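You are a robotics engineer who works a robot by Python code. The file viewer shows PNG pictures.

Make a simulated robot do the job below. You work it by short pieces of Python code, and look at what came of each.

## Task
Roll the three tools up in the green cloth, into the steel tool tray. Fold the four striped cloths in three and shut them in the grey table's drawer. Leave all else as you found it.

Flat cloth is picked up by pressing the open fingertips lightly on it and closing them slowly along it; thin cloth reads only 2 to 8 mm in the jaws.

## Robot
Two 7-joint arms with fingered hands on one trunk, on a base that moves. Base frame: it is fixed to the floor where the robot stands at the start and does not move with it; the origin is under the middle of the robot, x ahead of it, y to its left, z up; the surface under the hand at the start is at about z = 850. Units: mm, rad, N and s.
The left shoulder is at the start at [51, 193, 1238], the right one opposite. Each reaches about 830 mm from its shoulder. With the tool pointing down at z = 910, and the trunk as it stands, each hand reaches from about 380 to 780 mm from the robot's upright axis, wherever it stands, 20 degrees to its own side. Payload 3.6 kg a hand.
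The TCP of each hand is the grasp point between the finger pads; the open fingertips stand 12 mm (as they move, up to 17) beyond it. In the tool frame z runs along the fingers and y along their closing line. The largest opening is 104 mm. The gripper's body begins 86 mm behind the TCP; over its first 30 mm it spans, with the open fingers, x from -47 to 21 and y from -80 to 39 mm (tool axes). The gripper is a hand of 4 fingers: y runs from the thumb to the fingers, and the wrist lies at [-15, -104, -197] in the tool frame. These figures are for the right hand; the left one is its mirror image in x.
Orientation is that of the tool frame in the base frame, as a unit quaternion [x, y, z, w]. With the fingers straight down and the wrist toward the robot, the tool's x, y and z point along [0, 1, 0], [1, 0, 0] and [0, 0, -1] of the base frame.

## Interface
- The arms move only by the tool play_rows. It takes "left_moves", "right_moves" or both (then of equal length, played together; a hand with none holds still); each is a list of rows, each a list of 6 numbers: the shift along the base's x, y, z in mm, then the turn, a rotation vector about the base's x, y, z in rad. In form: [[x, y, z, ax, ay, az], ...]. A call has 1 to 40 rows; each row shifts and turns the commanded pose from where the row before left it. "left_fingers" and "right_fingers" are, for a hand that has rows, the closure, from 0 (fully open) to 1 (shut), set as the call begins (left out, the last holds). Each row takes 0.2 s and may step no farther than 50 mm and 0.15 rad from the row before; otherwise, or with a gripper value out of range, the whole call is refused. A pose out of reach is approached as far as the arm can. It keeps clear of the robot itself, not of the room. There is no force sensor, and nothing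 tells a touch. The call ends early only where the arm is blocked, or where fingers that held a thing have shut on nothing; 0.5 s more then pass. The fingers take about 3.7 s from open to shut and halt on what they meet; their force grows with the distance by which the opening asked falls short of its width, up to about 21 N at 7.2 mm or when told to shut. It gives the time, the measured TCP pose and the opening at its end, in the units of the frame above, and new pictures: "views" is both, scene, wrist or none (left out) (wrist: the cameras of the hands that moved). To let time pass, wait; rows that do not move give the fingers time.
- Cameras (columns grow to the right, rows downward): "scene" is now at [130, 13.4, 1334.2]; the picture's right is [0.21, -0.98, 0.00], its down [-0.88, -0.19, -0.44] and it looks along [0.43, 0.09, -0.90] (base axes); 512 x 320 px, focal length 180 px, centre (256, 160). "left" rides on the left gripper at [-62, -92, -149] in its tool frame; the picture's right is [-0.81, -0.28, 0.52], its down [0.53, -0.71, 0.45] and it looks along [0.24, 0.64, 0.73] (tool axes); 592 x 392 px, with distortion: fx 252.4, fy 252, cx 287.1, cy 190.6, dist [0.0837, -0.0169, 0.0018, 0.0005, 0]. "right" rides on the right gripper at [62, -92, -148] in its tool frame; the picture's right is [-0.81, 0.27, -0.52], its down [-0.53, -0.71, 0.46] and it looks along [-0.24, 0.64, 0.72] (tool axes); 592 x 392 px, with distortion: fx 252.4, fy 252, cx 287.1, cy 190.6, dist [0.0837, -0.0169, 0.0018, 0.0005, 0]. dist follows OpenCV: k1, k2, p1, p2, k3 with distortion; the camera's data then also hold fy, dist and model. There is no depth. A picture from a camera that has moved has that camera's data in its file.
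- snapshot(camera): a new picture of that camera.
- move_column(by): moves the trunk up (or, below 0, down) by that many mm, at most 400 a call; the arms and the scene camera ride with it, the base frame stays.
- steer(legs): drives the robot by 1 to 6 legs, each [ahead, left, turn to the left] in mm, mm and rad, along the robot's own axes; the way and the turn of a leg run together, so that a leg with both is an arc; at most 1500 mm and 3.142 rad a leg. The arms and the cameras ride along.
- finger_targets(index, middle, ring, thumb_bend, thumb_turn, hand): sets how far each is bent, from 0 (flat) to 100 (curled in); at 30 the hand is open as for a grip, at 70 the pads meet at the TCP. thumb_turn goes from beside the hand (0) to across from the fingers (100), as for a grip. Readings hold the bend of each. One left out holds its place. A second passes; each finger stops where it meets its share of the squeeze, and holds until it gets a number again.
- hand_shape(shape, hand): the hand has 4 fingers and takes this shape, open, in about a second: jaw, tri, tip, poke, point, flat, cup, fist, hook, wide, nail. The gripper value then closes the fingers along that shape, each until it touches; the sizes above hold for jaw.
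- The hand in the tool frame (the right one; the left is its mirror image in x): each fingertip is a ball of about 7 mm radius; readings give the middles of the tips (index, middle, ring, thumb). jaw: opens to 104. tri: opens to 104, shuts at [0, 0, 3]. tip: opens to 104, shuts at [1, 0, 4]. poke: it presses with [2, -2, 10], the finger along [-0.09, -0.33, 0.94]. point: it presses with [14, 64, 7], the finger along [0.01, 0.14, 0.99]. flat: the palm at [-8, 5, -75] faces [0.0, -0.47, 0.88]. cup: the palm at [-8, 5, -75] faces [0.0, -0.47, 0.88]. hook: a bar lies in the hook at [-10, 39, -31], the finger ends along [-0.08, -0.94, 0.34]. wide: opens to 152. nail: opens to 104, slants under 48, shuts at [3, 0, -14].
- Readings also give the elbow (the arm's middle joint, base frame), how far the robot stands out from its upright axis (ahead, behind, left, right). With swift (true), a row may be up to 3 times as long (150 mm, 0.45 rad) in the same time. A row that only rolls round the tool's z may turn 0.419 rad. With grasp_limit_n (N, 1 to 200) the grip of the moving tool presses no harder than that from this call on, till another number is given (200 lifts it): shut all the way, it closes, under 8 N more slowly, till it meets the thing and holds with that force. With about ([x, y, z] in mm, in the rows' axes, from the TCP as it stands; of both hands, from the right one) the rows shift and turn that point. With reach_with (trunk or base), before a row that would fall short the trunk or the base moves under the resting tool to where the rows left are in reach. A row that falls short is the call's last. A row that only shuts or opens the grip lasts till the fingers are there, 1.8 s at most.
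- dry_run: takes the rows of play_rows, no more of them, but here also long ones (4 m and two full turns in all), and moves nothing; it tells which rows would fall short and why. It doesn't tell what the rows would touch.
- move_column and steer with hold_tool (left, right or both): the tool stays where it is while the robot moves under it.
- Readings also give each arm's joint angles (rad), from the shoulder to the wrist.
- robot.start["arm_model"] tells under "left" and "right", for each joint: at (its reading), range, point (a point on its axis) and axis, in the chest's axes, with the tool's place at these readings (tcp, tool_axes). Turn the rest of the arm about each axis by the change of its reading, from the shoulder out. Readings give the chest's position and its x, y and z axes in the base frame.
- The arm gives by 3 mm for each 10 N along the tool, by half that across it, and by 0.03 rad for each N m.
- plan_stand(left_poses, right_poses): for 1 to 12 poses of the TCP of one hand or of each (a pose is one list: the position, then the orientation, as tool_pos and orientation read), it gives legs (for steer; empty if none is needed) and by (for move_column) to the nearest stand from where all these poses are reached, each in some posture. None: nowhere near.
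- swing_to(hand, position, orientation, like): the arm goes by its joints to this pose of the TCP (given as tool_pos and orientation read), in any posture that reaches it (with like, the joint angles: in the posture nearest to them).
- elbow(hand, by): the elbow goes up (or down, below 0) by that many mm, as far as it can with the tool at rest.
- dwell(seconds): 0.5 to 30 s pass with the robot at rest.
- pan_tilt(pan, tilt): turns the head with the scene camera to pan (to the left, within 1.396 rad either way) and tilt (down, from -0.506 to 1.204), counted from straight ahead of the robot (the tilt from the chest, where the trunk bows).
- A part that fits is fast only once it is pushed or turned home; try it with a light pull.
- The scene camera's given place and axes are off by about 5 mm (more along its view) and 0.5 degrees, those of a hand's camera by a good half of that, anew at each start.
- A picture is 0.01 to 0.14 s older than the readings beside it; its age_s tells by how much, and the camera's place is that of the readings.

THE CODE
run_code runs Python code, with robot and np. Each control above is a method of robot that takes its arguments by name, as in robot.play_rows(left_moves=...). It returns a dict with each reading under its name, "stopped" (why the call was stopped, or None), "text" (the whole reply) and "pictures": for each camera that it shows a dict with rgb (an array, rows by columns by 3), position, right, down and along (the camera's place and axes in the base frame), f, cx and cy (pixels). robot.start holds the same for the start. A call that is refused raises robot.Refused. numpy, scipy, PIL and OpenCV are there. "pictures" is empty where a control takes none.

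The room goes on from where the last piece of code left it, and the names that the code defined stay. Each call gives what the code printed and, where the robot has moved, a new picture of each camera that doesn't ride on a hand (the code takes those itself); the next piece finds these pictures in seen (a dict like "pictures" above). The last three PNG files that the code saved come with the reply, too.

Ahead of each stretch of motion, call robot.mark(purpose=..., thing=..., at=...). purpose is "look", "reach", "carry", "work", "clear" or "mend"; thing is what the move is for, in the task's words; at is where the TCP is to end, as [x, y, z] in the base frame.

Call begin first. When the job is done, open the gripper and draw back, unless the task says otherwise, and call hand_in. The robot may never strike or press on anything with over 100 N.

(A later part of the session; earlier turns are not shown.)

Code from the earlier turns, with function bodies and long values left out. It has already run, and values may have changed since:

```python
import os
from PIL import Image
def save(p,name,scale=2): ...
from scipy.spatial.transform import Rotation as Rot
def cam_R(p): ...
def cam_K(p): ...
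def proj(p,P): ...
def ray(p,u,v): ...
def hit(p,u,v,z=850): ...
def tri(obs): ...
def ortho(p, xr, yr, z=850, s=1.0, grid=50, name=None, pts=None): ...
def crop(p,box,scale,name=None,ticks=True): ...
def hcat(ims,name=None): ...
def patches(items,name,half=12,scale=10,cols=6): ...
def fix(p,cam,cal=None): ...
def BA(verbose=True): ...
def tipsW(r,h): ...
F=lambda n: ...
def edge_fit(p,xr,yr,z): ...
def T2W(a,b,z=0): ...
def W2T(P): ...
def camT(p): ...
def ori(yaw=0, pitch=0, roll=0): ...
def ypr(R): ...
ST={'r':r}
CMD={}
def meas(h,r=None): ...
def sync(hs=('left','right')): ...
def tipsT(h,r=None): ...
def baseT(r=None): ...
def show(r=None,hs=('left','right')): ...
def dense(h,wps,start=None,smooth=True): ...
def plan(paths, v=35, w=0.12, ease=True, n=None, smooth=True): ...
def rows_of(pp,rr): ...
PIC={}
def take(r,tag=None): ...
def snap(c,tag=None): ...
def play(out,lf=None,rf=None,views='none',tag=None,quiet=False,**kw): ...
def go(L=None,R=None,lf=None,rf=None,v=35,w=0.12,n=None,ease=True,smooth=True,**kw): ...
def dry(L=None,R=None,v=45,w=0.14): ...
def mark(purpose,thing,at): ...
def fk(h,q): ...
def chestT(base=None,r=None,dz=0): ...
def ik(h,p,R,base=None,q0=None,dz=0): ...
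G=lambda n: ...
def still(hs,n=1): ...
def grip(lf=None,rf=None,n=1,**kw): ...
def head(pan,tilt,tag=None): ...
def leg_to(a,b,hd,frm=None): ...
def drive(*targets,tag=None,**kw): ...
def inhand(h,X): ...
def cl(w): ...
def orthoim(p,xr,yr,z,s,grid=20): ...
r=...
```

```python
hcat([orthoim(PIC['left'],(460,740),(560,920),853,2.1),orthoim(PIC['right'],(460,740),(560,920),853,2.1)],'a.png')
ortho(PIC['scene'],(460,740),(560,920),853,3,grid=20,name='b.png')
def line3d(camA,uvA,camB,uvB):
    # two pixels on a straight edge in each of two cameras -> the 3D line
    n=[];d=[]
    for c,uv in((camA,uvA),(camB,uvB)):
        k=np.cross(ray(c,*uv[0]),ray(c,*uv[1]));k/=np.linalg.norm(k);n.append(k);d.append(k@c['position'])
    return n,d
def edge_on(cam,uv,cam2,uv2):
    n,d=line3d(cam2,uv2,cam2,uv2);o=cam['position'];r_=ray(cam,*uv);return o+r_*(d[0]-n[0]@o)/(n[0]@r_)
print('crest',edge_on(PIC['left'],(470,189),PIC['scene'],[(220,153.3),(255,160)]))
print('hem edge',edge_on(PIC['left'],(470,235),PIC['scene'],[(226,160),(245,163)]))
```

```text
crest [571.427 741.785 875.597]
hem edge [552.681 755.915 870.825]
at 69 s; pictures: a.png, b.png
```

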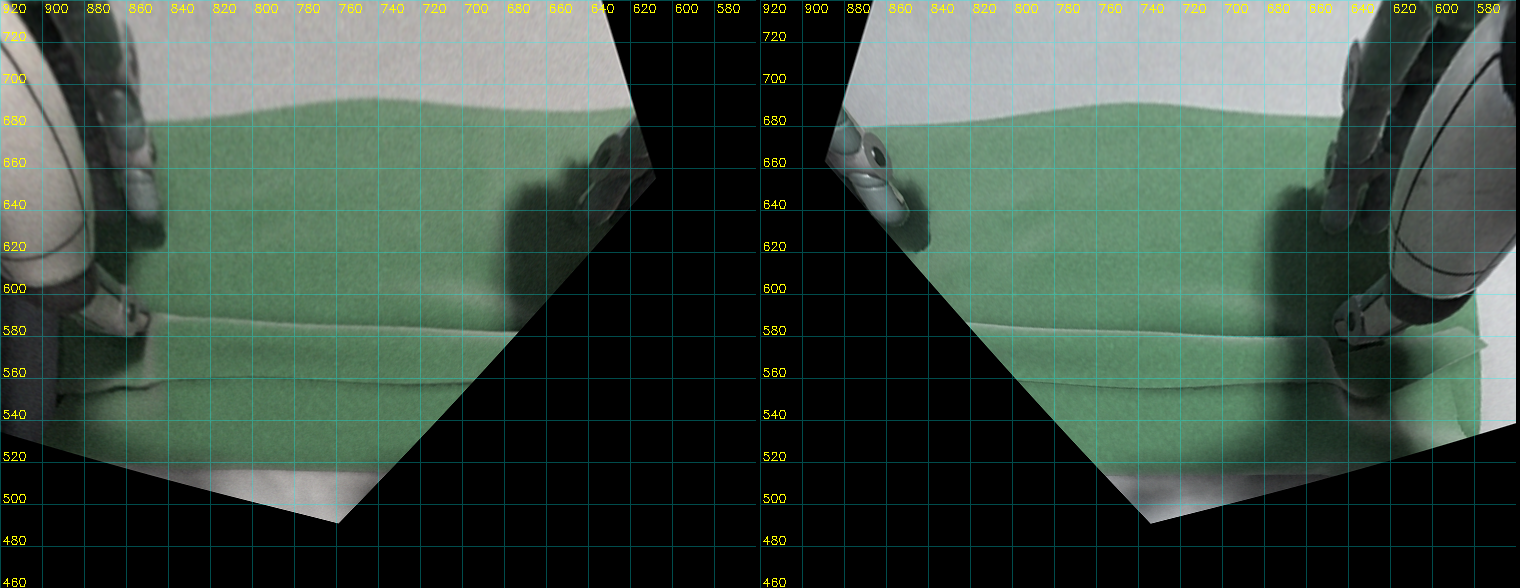

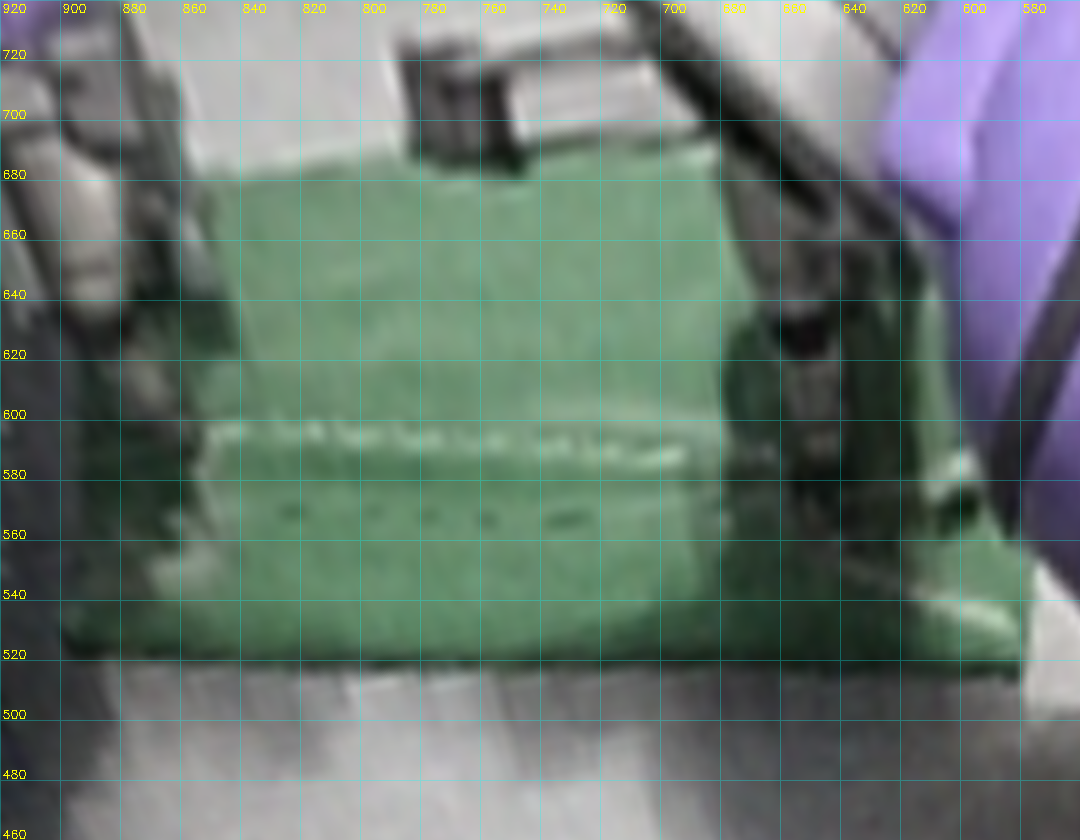

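```python
def tcp_for(h,tip,R,which=3,r=None):
    r=r or ST['r'];return np.array(tip,float)-R.apply(np.array(r[h+'_fingertips'][which]))
RL,RR=ori(-20,0),ori(20,0)
pL=tcp_for('left',(558,804,876),RL);pR=tcp_for('right',(556,680,876),RR);print(pL,pR)
mark('work','green cloth',(pL+pR)/2)
r=go(L=[((598,838,896),ori(-6)),(pL+[2,3,14],RL),(pL,RL)],R=[((597,655,896),ori(6)),(pR+[2,-3,14],RR),(pR,RR)],v=14,w=0.08,views='both')
save(PIC['right'],'a.png',2);save(PIC['left'],'b.png',2)
```

```text
[580.604 796.518 879.7  ] [578.399 688.046 879.5  ]
t 71.3 stopped None base [  8.4 595.1   7.3] chest z 1245.3 out [660.0, 260.0, 370.0, 310.0]
  left [580.8 797.1 882. ] [-19.9   0.    0.3] err [0.2 0.5 2.3] w 31.4 elb [ 216.  922. 1018.] q [ 1.02  0.38 -0.53  1.46  0.63 -1.22 -0.01] tipz [878.6 879.1 882.7 879. ]
  right [578.2 689.3 883.5] [19.8  0.1 -0.1] err [-0.2  1.2  4. ] w 30.4 elb [ 326.  401. 1043.] q [ 1.21  0.22 -1.    1.44  0.38 -1.28  0.73] tipz [879.3 879.1 882.8 881.1]
at 71 s; pictures: scene, a.png, b.png
```

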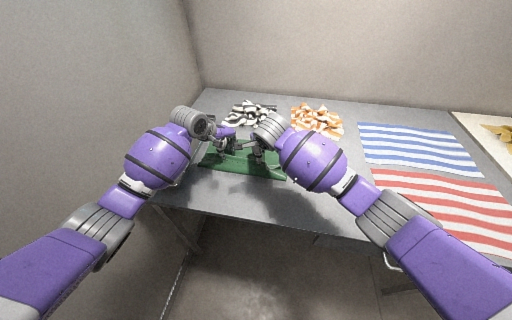

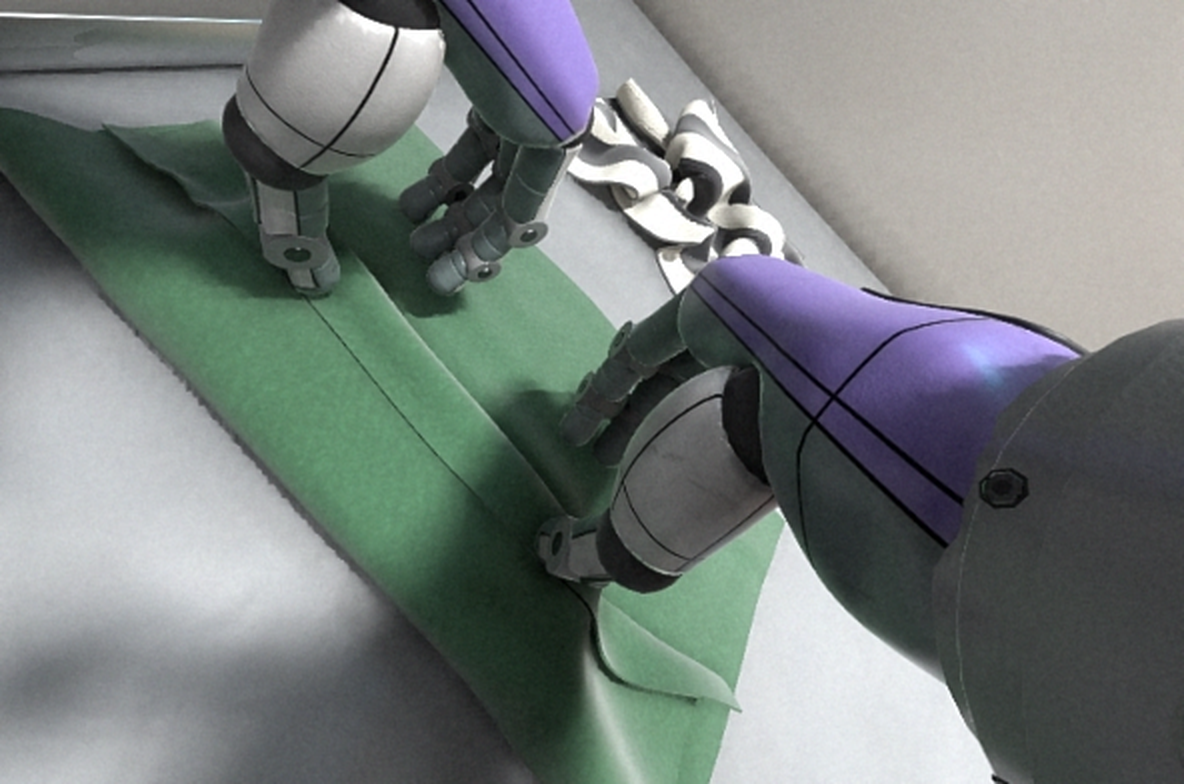

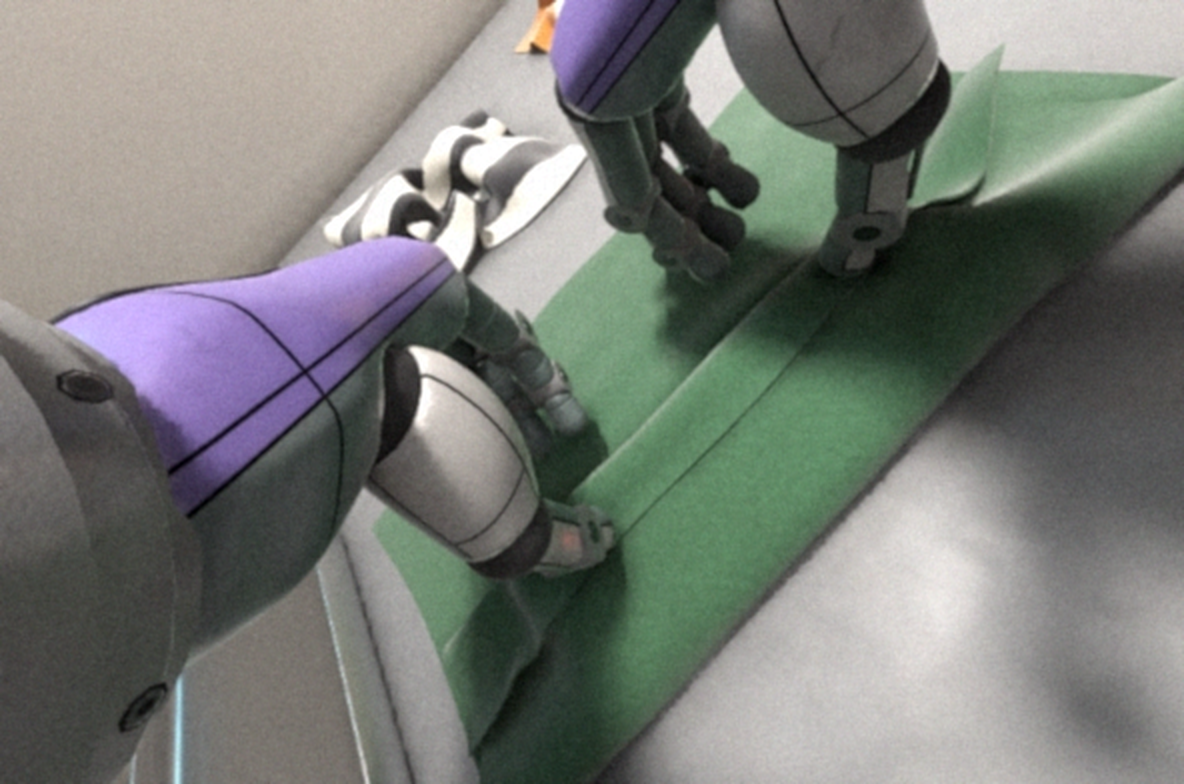

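```python
pL,pR=CMD['left'][0],CMD['right'][0]
r=go(L=[(pL+[3,0,1.3],None),(pL+[15,0,0.5],None),(pL+[25,0,-8],None),(pL+[31,0,-15.5],None),(pL+[46,0,-16],None)],
     R=[(pR+[3,0,3],None),(pR+[15,0,2],None),(pR+[25,0,-7],None),(pR+[31,0,-15.5],None),(pR+[46,0,-16],None)],v=7,ease=False,views='both')
save(PIC['right'],'a.png',2);save(PIC['left'],'b.png',2);crop(PIC['scene'],(170,110,310,200),9,'c.png')
```

```text
t 73.3 stopped None base [  8.4 595.2   7.3] chest z 1245.1 out [710.0, 260.0, 340.0, 290.0]
  left [627.1 797.5 864.3] [-19.9  -0.1   0.1] err [0.5 1.  0.6] w 31.4 elb [ 251.  897. 1037.] q [ 1.14  0.29 -0.55  1.16  0.65 -1.1  -0.13] tipz [860.9 861.3 864.9 861.3]
  right [624.6 689.3 863.7] [20.  -0.2  0. ] err [0.2 1.2 0.2] w 32.3 elb [ 336.  425. 1056.] q [ 1.27  0.14 -0.98  1.16  0.42 -1.12  0.62] tipz [859.4 859.2 862.8 860.3]
at 73 s; pictures: scene, a.png, b.png, c.png
```

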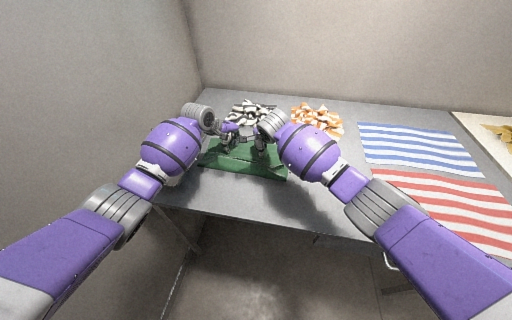

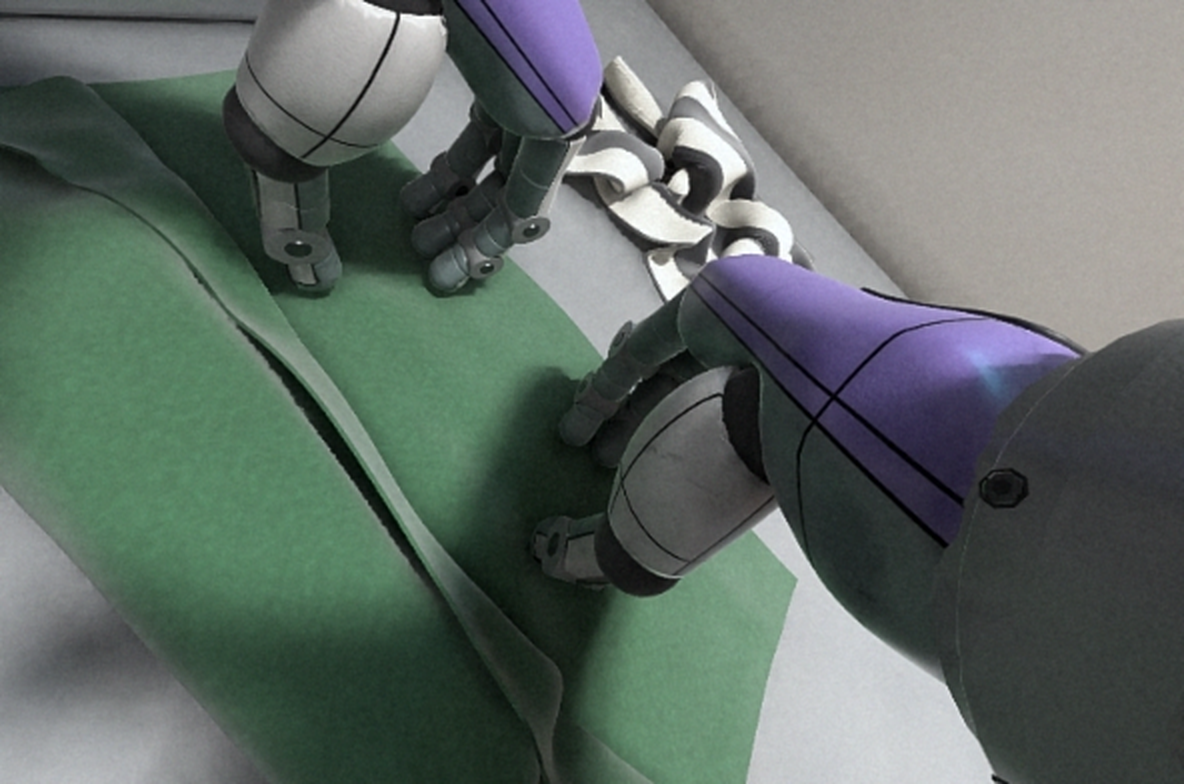

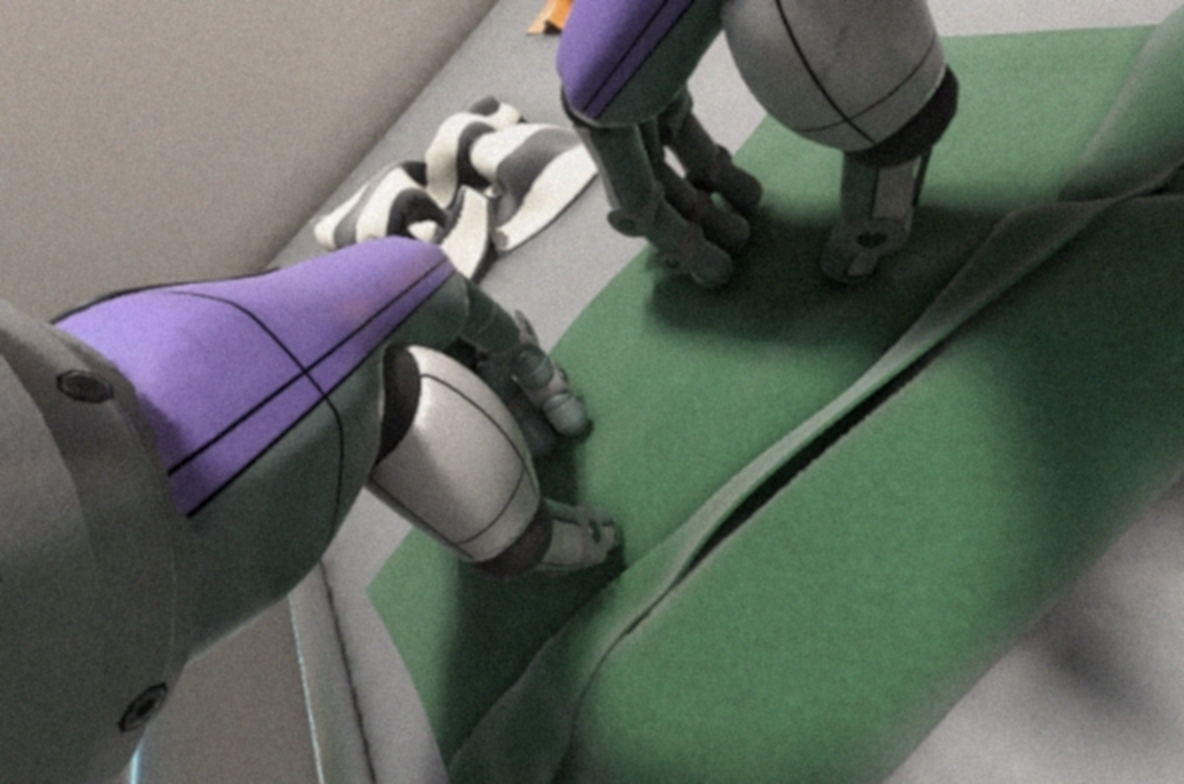

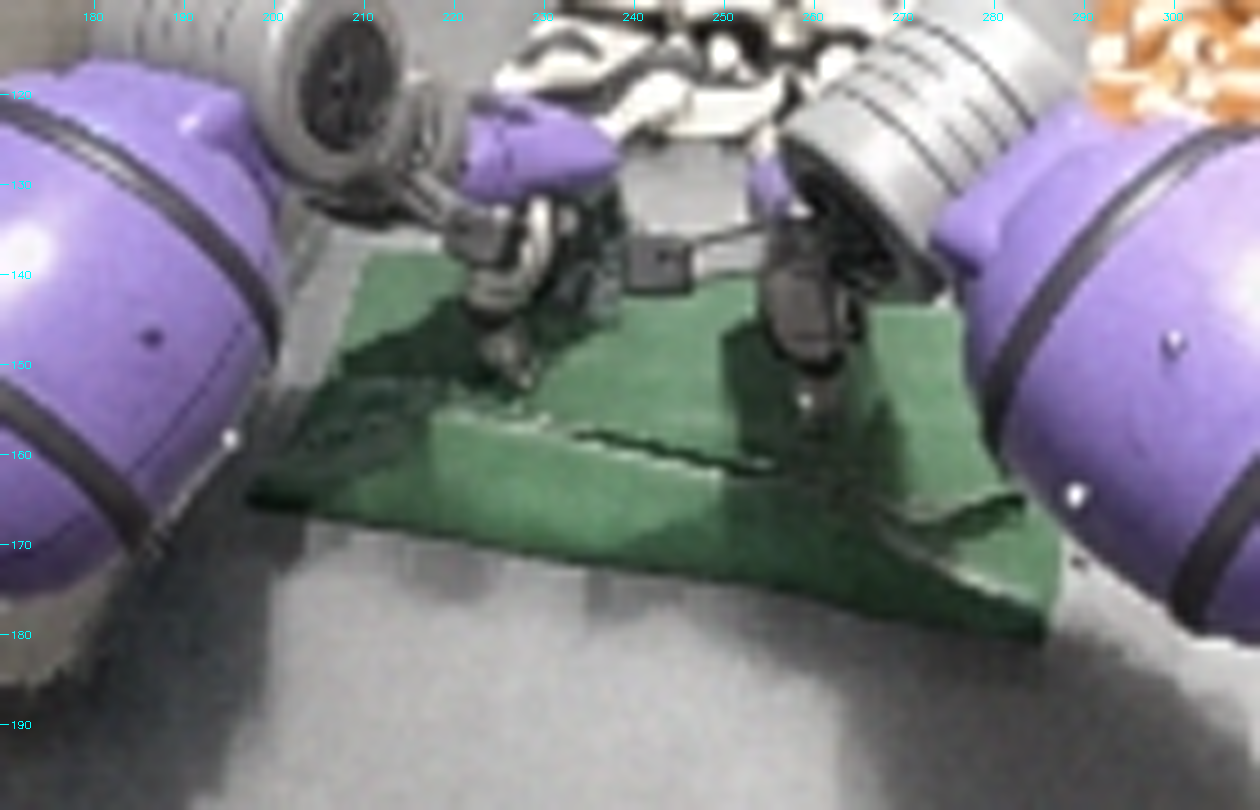

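```python
def ikb(h,p,R,base,dz=0,seeds=None):
    best=None
    qs=seeds or [ST['r'][h+'_joint angles'],[1.0,0.4,-0.5,1.5,0.8,-1.3,0.0],[0.8,0.4,-0.3,1.6,0.3,-1.4,1.2],[1,0.6,-0.6,1.3,1.4,-1.4,-1.2]]
    for q0 in qs:
        q,e,pts=ik(h,p,R,base,q0,dz)
        if best is None or e<best[1]-0.5: best=(q,e,pts)
    return best
def chk(base,items,dz=0):
    print('base',base)
    for h,p,o in items:
        q,e,pts=ikb(h,p,ori(*o),base,dz)
        print('  ',h[0],p,o,'err %.0f'%e,q.round(2),'elb',pts[3].round(0))
items=[('left',(668,855,862),(90,)),('left',(500,855,875),(90,)),('right',(676,612,862),(90,)),('right',(505,612,875),(90,)),('right',(540,735,865),(0,)),('right',(620,990,870),(90,))]
for b in [(160,560,30),(170,600,30),(150,600,40),(140,640,25)]: chk(b,items)
for c in('left','right'): pass
hcat([orthoim(PIC['left'],(500,740),(540,920),851.5,2),orthoim(PIC['right'],(500,740),(540,920),851.5,2)],'a.png')
print(hit(PIC['left'],184,296,851.5),hit(PIC['right'],398,290,851.5))
```

```text
base (160, 560, 30)
   l (668, 855, 862) (90,) err 0 [ 1.27 -0.26 -0.76  0.79 -0.2  -1.73  1.69] elb [ 367.  792. 1070.]
   l (500, 855, 875) (90,) err 0 [ 0.62 -0.17 -0.5   1.82 -0.75 -1.99  1.21] elb [224. 747. 948.]
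   r (676, 612, 862) (90,) err 0 [ 0.84  0.89 -0.6   1.7   1.35 -1.09 -0.66] elb [ 514.  278. 1061.]
   r (505, 612, 875) (90,) err 0 [ 1.    1.19 -1.2   2.33  0.91 -0.78  0.11] elb [ 517.  224. 1130.]
   r (540, 735, 865) (0,) err 0 [ 0.78  0.23 -0.95  2.   -0.19 -1.97  1.35] elb [444. 449. 962.]
   r (620, 990, 870) (90,) err 0 [ 1.47 -0.27 -0.74  0.42  0.91 -0.92 -0.66] elb [ 483.  645. 1122.]
base (170, 600, 30)
   l (668, 855, 862) (90,) err 0 [ 1.2  -0.3  -0.77  0.87 -0.26 -1.8   1.71] elb [ 370.  813. 1057.]
   l (500, 855, 875) (90,) err 0 [ 0.53 -0.25 -0.55  1.85 -0.87 -1.99  1.21] elb [224. 750. 947.]
   r (676, 612, 862) (90,) err 0 [ 0.71  0.99 -0.52  1.77  1.42 -1.05 -0.71] elb [ 508.  284. 1074.]
   r (505, 612, 875) (90,) err 0 [ 0.98  1.35 -1.26  2.4   0.9  -0.66  0.09] elb [ 511.  233. 1164.]
   r (540, 735, 865) (0,) err 0 [ 1.11  0.5  -1.36  2.15  0.21 -1.99  1.83] elb [ 542.  453. 1029.]
   r (620, 990, 870) (90,) err 0 [ 1.33 -0.02 -0.92  0.93  0.93 -1.02 -0.4 ] elb [ 522.  619. 1073.]
base (150, 600, 40)
   l (668, 855, 862) (90,) err 22 [ 1.54 -0.38 -1.57  0.65  0.62 -1.55  2.  ] elb [ 351.  837. 1130.]
   l (500, 855, 875) (90,) err 0 [ 0.68 -0.29 -0.72  1.63 -0.72 -1.99  1.32] elb [217. 769. 965.]
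   r (676, 612, 862) (90,) err 0 [ 0.32  0.81  0.13  1.79  1.29 -1.31 -0.82] elb [ 471.  323. 1024.]
   r (505, 612, 875) (90,) err 0 [ 0.93  1.58 -1.32  2.42  0.79 -0.45  0.24] elb [ 526.  260. 1221.]
   r (540, 735, 865) (0,) err 0 [ 0.97  0.68 -1.18  2.23  0.18 -1.99  1.83] elb [ 541.  453. 1029.]
   r (620, 990, 870) (90,) err 0 [ 1.28  0.23 -0.88  1.1   0.96 -1.04 -0.32] elb [ 538.  613. 1064.]
base (140, 640, 25)
   l (668, 855, 862) (90,) err 0 [ 1.31 -0.34 -0.8   0.67 -0.17 -1.76  1.82] elb [ 375.  828. 1084.]
   l (500, 855, 875) (90,) err 0 [ 0.55 -0.33 -0.52  1.77 -0.94 -1.99  1.27] elb [220. 765. 957.]
   r (676, 612, 862) (90,) err 0 [ 0.78  0.84 -0.43  1.59  1.41 -1.24 -0.9 ] elb [ 461.  332. 1050.]
   r (505, 612, 875) (90,) err 0 [ 0.97  1.36 -1.17  2.28  1.23 -0.65 -0.28] elb [ 448.  244. 1168.]
   r (540, 735, 865) (0,) err 0 [ 0.71  0.4  -0.9   2.15 -0.12 -1.9   1.28] elb [413. 448. 965.]
   r (620, 990, 870) (90,) err 0 [ 1.33 -0.05 -0.88  0.87  0.98 -1.05 -0.54] elb [ 490.  635. 1075.]
[674.44  900.265 851.5  ] [687.469 580.643 851.5  ]
at 73 s; pictures: a.png
```

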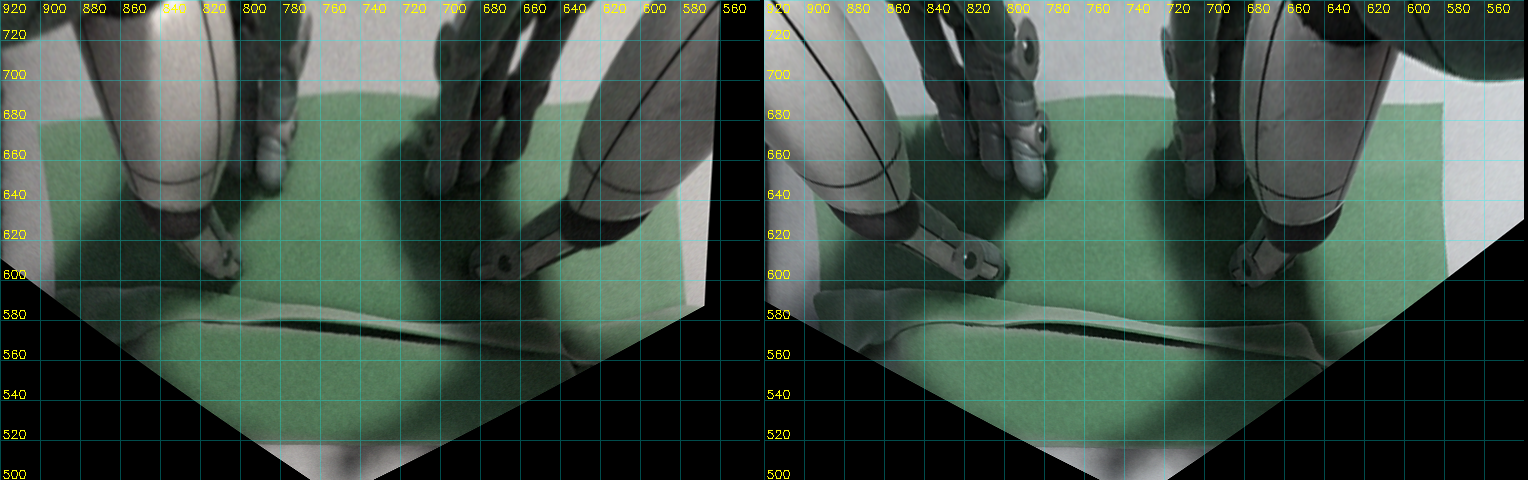

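```python
def lean(R,da=0,db=0): # lean the wrist toward +a by da degrees, toward +b by db degrees
    return Rot.from_euler('x',-db,degrees=True)*Rot.from_euler('y',da,degrees=True)*R
def chk2(base,items,dz=0):
    print('base',base)
    for h,p,R in items:
        q,e,pts=ikb(h,p,R,base,dz)
        print('  ',h[0],np.round(p),ypr(R).round(0),'err %.0f'%e,q.round(2),'elb',pts[3].round(0),'wr',pts[5].round(0))
it=[('left',(660,862,862),ori(-75)),('left',(575,840,935),lean(ori(-75),-15)),('left',(495,840,866),lean(ori(-75),-30)),('right',(666,617,862),ori(75)),('right',(495,639,866),lean(ori(75),-30)),('right',(540,735,865),ori(0))]
for b in [(120,545,7.3),(130,560,15),(140,570,7.3)]: chk2(b,it)
```

```text
base (120, 545, 7.3)
   l [660 862 862] [-75.  -0.   0.] err 0 [ 1.26  0.42 -0.36  0.77  1.19 -1.56 -1.51] elb [ 368.  894. 1077.] wr [ 647.  967. 1059.]
   l [575 840 935] [-75.   4.  15.] err 0 [ 0.78  0.74 -0.2   1.73  1.38 -1.43 -1.18] elb [ 237.  964. 1034.] wr [ 512.  945. 1122.]
   l [495 840 866] [-77.   7.  29.] err 0 [ 0.17  0.63  0.15  1.99  1.34 -1.17 -1.54] elb [100. 929. 988.] wr [ 385.  945. 1030.]
   r [666 617 862] [75. -0.  0.] err 0 [ 1.19  0.31 -0.87  1.28  1.11 -1.13 -0.57] elb [ 437.  321. 1045.] wr [ 654.  512. 1059.]
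   r [495 639 866] [ 77.   7. -29.] err 0 [ 1.04  0.56 -1.43  2.18  0.03 -1.08  0.3 ] elb [ 386.  245. 1021.] wr [ 386.  534. 1031.]
   r [540 735 865] [ 0. -0.  0.] err 0 [ 1.   -0.1  -1.16  1.57 -0.08 -1.73  1.26] elb [376. 445. 996.] wr [ 436.  720. 1062.]
base (130, 560, 15)
   l [660 862 862] [-75.  -0.   0.] err 0 [ 1.34  0.24 -0.42  0.65  1.12 -1.53 -1.54] elb [ 369.  892. 1088.] wr [ 647.  967. 1059.]
   l [575 840 935] [-75.   4.  15.] err 0 [ 0.93  0.62 -0.4   1.69  1.34 -1.43 -1.16] elb [ 238.  969. 1031.] wr [ 512.  945. 1122.]
   l [495 840 866] [-77.   7.  29.] err 0 [ 0.36  0.76 -0.2   1.98  1.36 -1.02 -1.45] elb [  98.  972. 1008.] wr [ 385.  945. 1030.]
   r [666 617 862] [75. -0.  0.] err 0 [ 1.1   0.56 -0.84  1.5   1.14 -1.09 -0.46] elb [ 458.  299. 1045.] wr [ 654.  512. 1059.]
   r [495 639 866] [ 77.   7. -29.] err 0 [ 0.93  0.73 -1.37  2.3  -0.07 -1.11  0.38] elb [ 409.  246. 1027.] wr [ 386.  534. 1031.]
   r [540 735 865] [ 0. -0.  0.] err 0 [ 0.93  0.05 -1.08  1.76 -0.11 -1.82  1.28] elb [397. 445. 981.] wr [ 436.  720. 1062.]
base (140, 570, 7.3)
   l [660 862 862] [-75.  -0.   0.] err 0 [ 1.13  0.47 -0.38  1.03  1.24 -1.55 -1.36] elb [ 361.  928. 1052.] wr [ 647.  967. 1059.]
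   l [575 840 935] [-75.   4.  15.] err 0 [ 0.72  0.77 -0.23  1.86  1.37 -1.38 -1.08] elb [ 241.  994. 1033.] wr [ 512.  945. 1122.]
   l [495 840 866] [-77.   7.  29.] err 0 [ 0.08  0.66  0.12  2.1   1.31 -1.09 -1.47] elb [ 98. 958. 996.] wr [ 385.  945. 1030.]
   r [666 617 862] [75. -0.  0.] err 0 [ 1.15  0.41 -0.89  1.43  1.13 -1.13 -0.52] elb [ 445.  312. 1041.] wr [ 654.  512. 1059.]
   r [495 639 866] [ 77.   7. -29.] err 0 [ 0.98  0.64 -1.44  2.27 -0.02 -1.08  0.31] elb [ 390.  245. 1022.] wr [ 386.  534. 1031.]
   r [540 735 865] [ 0. -0.  0.] err 0 [ 0.94 -0.03 -1.16  1.72 -0.11 -1.79  1.25] elb [386. 446. 983.] wr [ 436.  720. 1062.]
at 73 s; pictures: none, as the robot has not moved
```

```python
mark('reach','green cloth',(660,740,895))
r=go(L=[((628,800,880),ori(-22)),((638,835,897),ori(-45))],R=[((626,686,880),ori(22)),((652,635,897),ori(55))],lf=cl(44),rf=cl(44),v=25,quiet=True)
r=drive((125,545,7.3),hold_tool='both')
r=go(L=[((660,862,882),ori(-75,1))],R=[((666,617,882),ori(75,1))],v=20,views='both')
save(PIC['right'],'a.png',2);save(PIC['left'],'b.png',2)
hcat([orthoim(PIC['left'],(500,740),(660,920),851.5,2.5),orthoim(PIC['right'],(500,740),(540,800),851.5,2.5)],'c.png')
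```

```text
t 78.5 stopped None base [119.9 544.5   7.2] chest z 1244.4 out [610.0, 260.0, 440.0, 360.0]
  left [635.7 834.4 897.4] [-45.   -0.1   0.1] err [0. 0. 0.] w 43.6 elb [ 289.  941. 1039.] q [ 0.96  0.64 -0.4   1.49  1.15 -1.31 -0.63] tipz [892.8 893.6 897.2 894.1]
  right [649.3 633.9 896.3] [54.8 -0.1 -0.1] err [0. 0. 0.] w 44.2 elb [ 441.  303. 1051.] q [ 1.22  0.37 -1.    1.57  0.82 -1.14  0.11] tipz [892.5 893.  896.1 893.6]
t 80.4 stopped None base [119.9 544.5   7.2] chest z 1244.4 out [620.0, 260.0, 440.0, 360.0]
  left [659.6 861.6 882.6] [-75.1   1.2  -0.2] err [-0.4 -0.4  0.6] w 43.6 elb [ 364.  912. 1085.] q [ 1.28  0.51 -0.5   0.84  1.36 -1.54 -1.44] tipz [878.8 879.4 883.  878.6]
  right [666.  616.8 882.3] [75.   1.3  0.1] err [ 0.  -0.2  0.3] w 44.2 elb [ 449.  302. 1063.] q [ 1.27  0.38 -0.98  1.35  1.2  -1.08 -0.49] tipz [879.3 879.6 882.7 878.9]
at 80 s; pictures: scene, a.png, b.png, c.png
```

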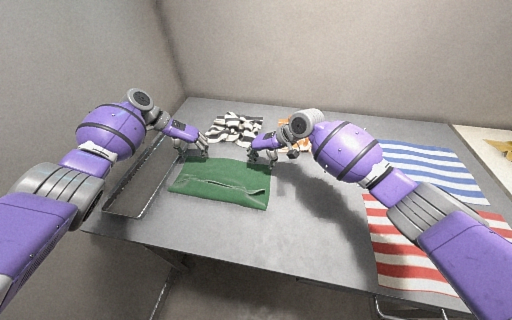

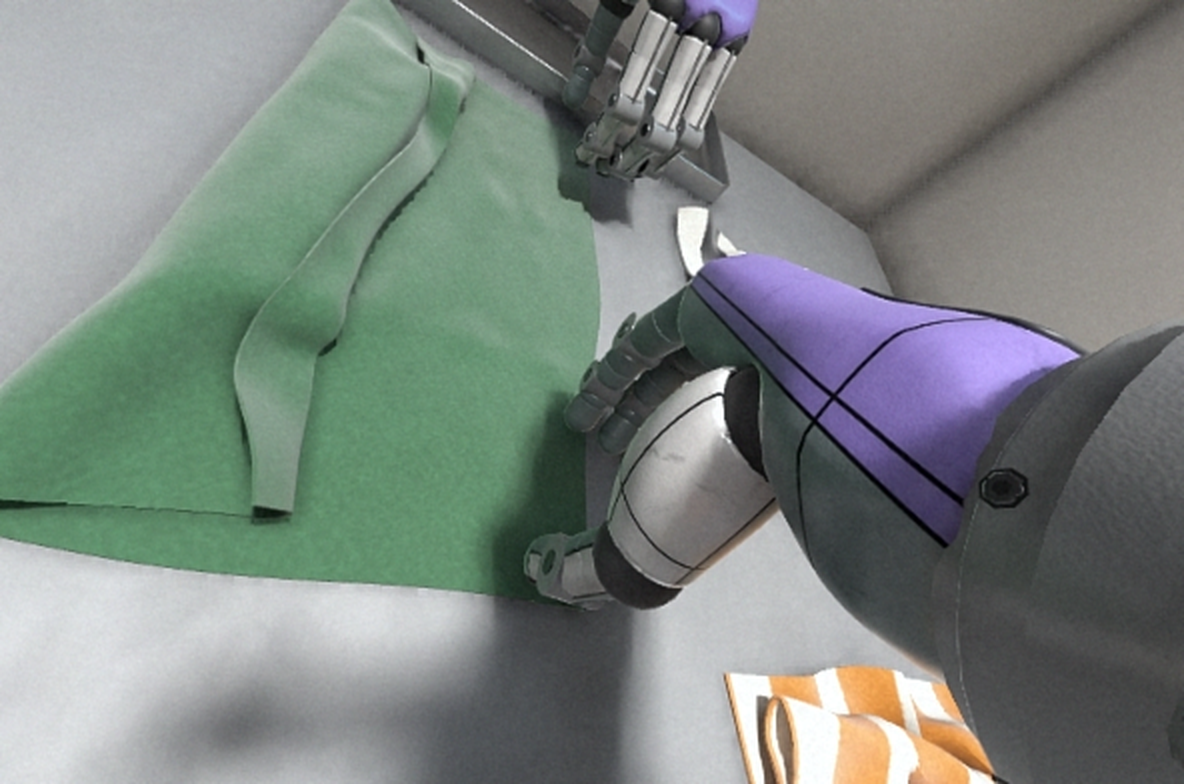

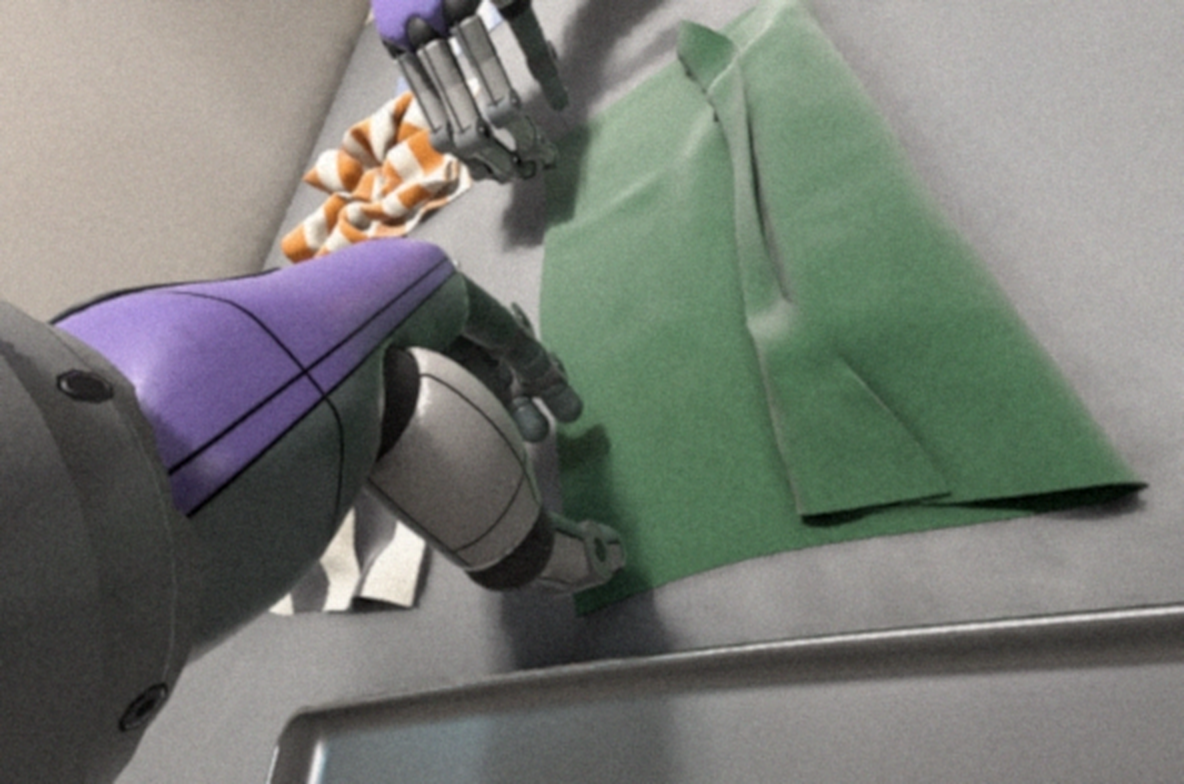

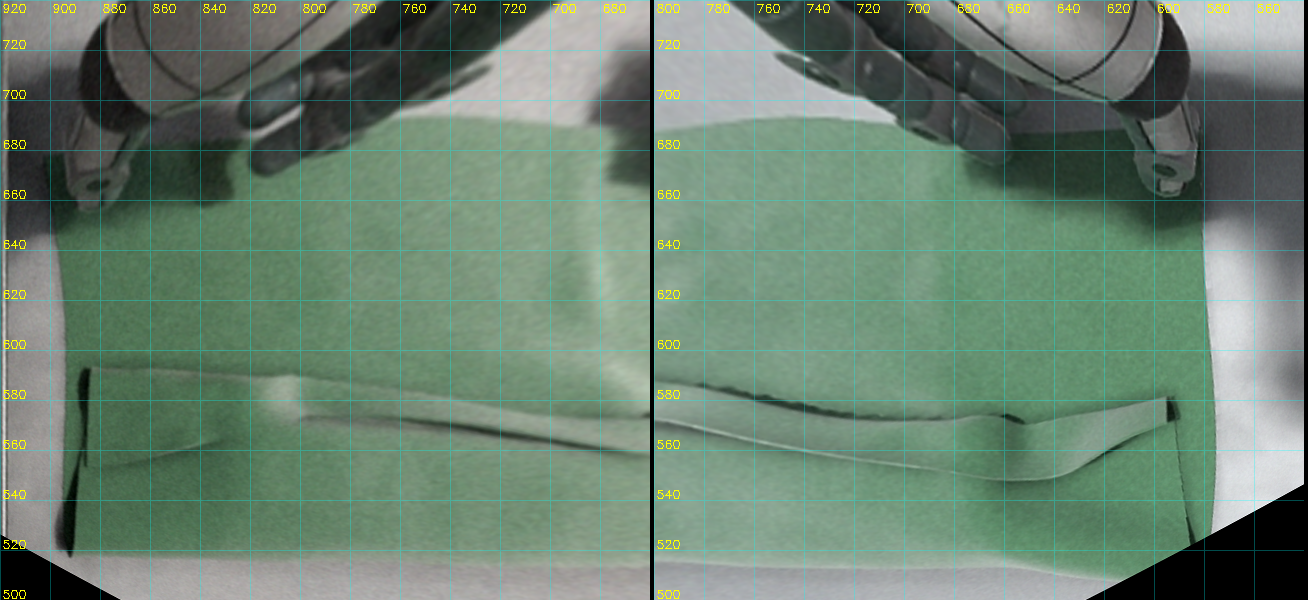

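```python
mark('reach','green cloth',(662,740,861))
r=go(L=[((660,862,861),None)],R=[((666,617,861),None)],v=10,quiet=True);show();print(tipsT('left'),tipsT('right'))
mark('work','green cloth',(668,740,861))
r=go(L=[((664,843,861),ori(-75,0.5))],R=[((670,636,861),ori(75,0.5))],lf=1,rf=1,n=8,ease=False,views='wrist')
print(r['left_fingertips'],r['right_fingertips'])
save(PIC['right'],'a.png',2);save(PIC['left'],'b.png',2)
```

```text
t 81.6 stopped None base [119.9 544.5   7.2] chest z 1244.7 out [620.0, 260.0, 430.0, 360.0]
  left [659.9 861.2 863.3] [-75.    1.1  -0.1] err [-0.1 -0.8  2.3] w 43.9 elb [ 365.  905. 1083.] q [ 1.27  0.48 -0.5   0.77  1.35 -1.51 -1.5 ] tipz [859.4 860.1 863.7 859.4]
  right [666.  617.1 862.8] [74.8  1.3  0. ] err [-0.   0.1  1.8] w 44.6 elb [ 446.  305. 1056.] q [ 1.24  0.36 -0.99  1.31  1.19 -1.04 -0.53] tipz [859.8 860.2 863.3 859.4]
[[661.881 830.881 859.401]
 [678.587 835.377 860.078]
 [695.104 839.053 863.671]
 [652.032 890.373 859.396]] [[667.435 647.307 859.763]
 [684.755 642.401 860.151]
 [700.067 638.494 863.252]
 [658.085 588.292 859.432]]
t 83.6 stopped None base [119.9 544.5   7.2] chest z 1244.5 out [620.0, 260.0, 420.0, 340.0]
  left [664.2 842.8 863.2] [-75.    0.4   0.4] err [ 0.2 -0.2  2.2] w 0.0 elb [ 366.  900. 1077.] q [ 1.26  0.47 -0.51  0.83  1.32 -1.48 -1.44] tipz [859.1 859.2 864.  859.3]
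  right [669.5 636.7 863.5] [75.   0.7 -0.2] err [-0.5  0.7  2.5] w 0.0 elb [ 451.  325. 1059.] q [ 1.27  0.3  -1.    1.25  1.17 -1.05 -0.52] tipz [861.4 858.5 862.8 859.2]
[[-5.1, 7.6, 4.1], [11.3, 6.4, 4.1], [28.6, 5.9, -0.5], [0.1, -7.1, 3.9]] [[7.6, 0.5, 2.1], [-10.1, 2.5, 5.1], [-27.7, 0.6, 0.8], [-1.2, -11.3, 4.2]]
at 84 s; pictures: scene, a.png, b.png
```

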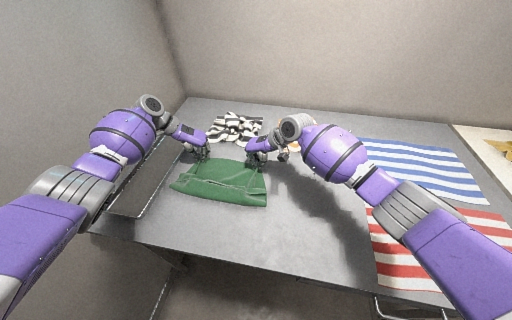

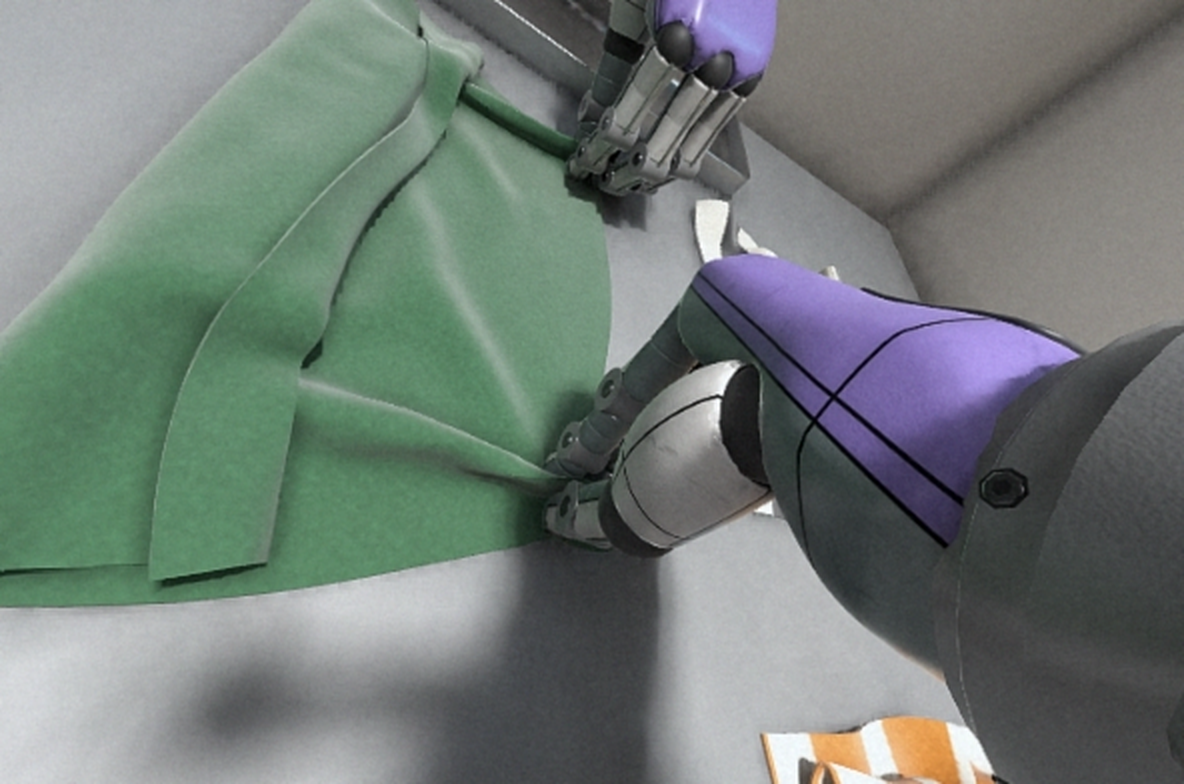

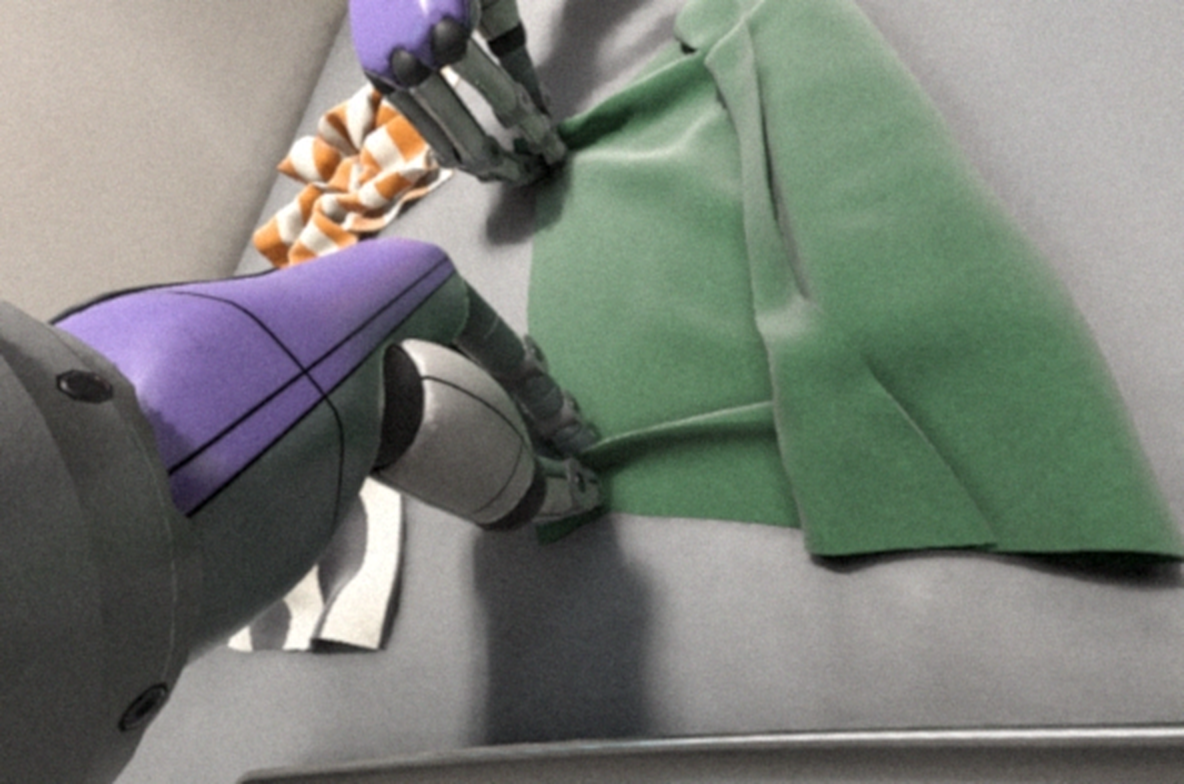

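```python
mark('work','green cloth',(575,740,936))
OL,OR=ori(-75),ori(75)
r=go(L=[((656,843,888),lean(OL,-2)),((625,843,922),lean(OL,-8)),((582,843,936),lean(OL,-15))],
     R=[((660,636,888),lean(OR,-2)),((625,636,924),lean(OR,-8)),((578,636,938),lean(OR,-15))],v=16,views='both')
print(r['left_fingertips'],r['right_fingertips'])
save(PIC['right'],'a.png',2);save(PIC['left'],'b.png',2);crop(PIC['scene'],(150,120,310,220),8,'c.png')
```

```text
t 86.8 stopped None base [119.9 544.5   7.2] chest z 1244.2 out [530.0, 260.0, 480.0, 390.0]
  left [581.8 842.7 935.9] [-75.5   3.8  14.6] err [-0.2 -0.3 -0.1] w 0.0 elb [ 241.  973. 1045.] q [ 0.82  0.78 -0.26  1.71  1.43 -1.39 -1.18] tipz [929.9 934.5 942.8 932.1]
  right [578.2 635.4 938. ] [ 75.2   3.9 -14.4] err [ 0.2 -0.6  0. ] w 0.0 elb [ 430.  264. 1052.] q [ 1.19  0.5  -1.06  1.98  0.75 -1.17 -0.03] tipz [932.6 936.6 944.1 935. ]
[[-6.9, 6.3, 4.8], [12.0, 4.8, 4.9], [28.2, -0.3, 0.2], [3.6, -3.3, 4.6]] [[5.9, 1.9, 4.2], [-10.4, 3.9, 4.4], [-27.7, 0.6, 0.8], [-1.2, -7.4, 2.9]]
at 87 s; pictures: scene, a.png, b.png, c.png
```

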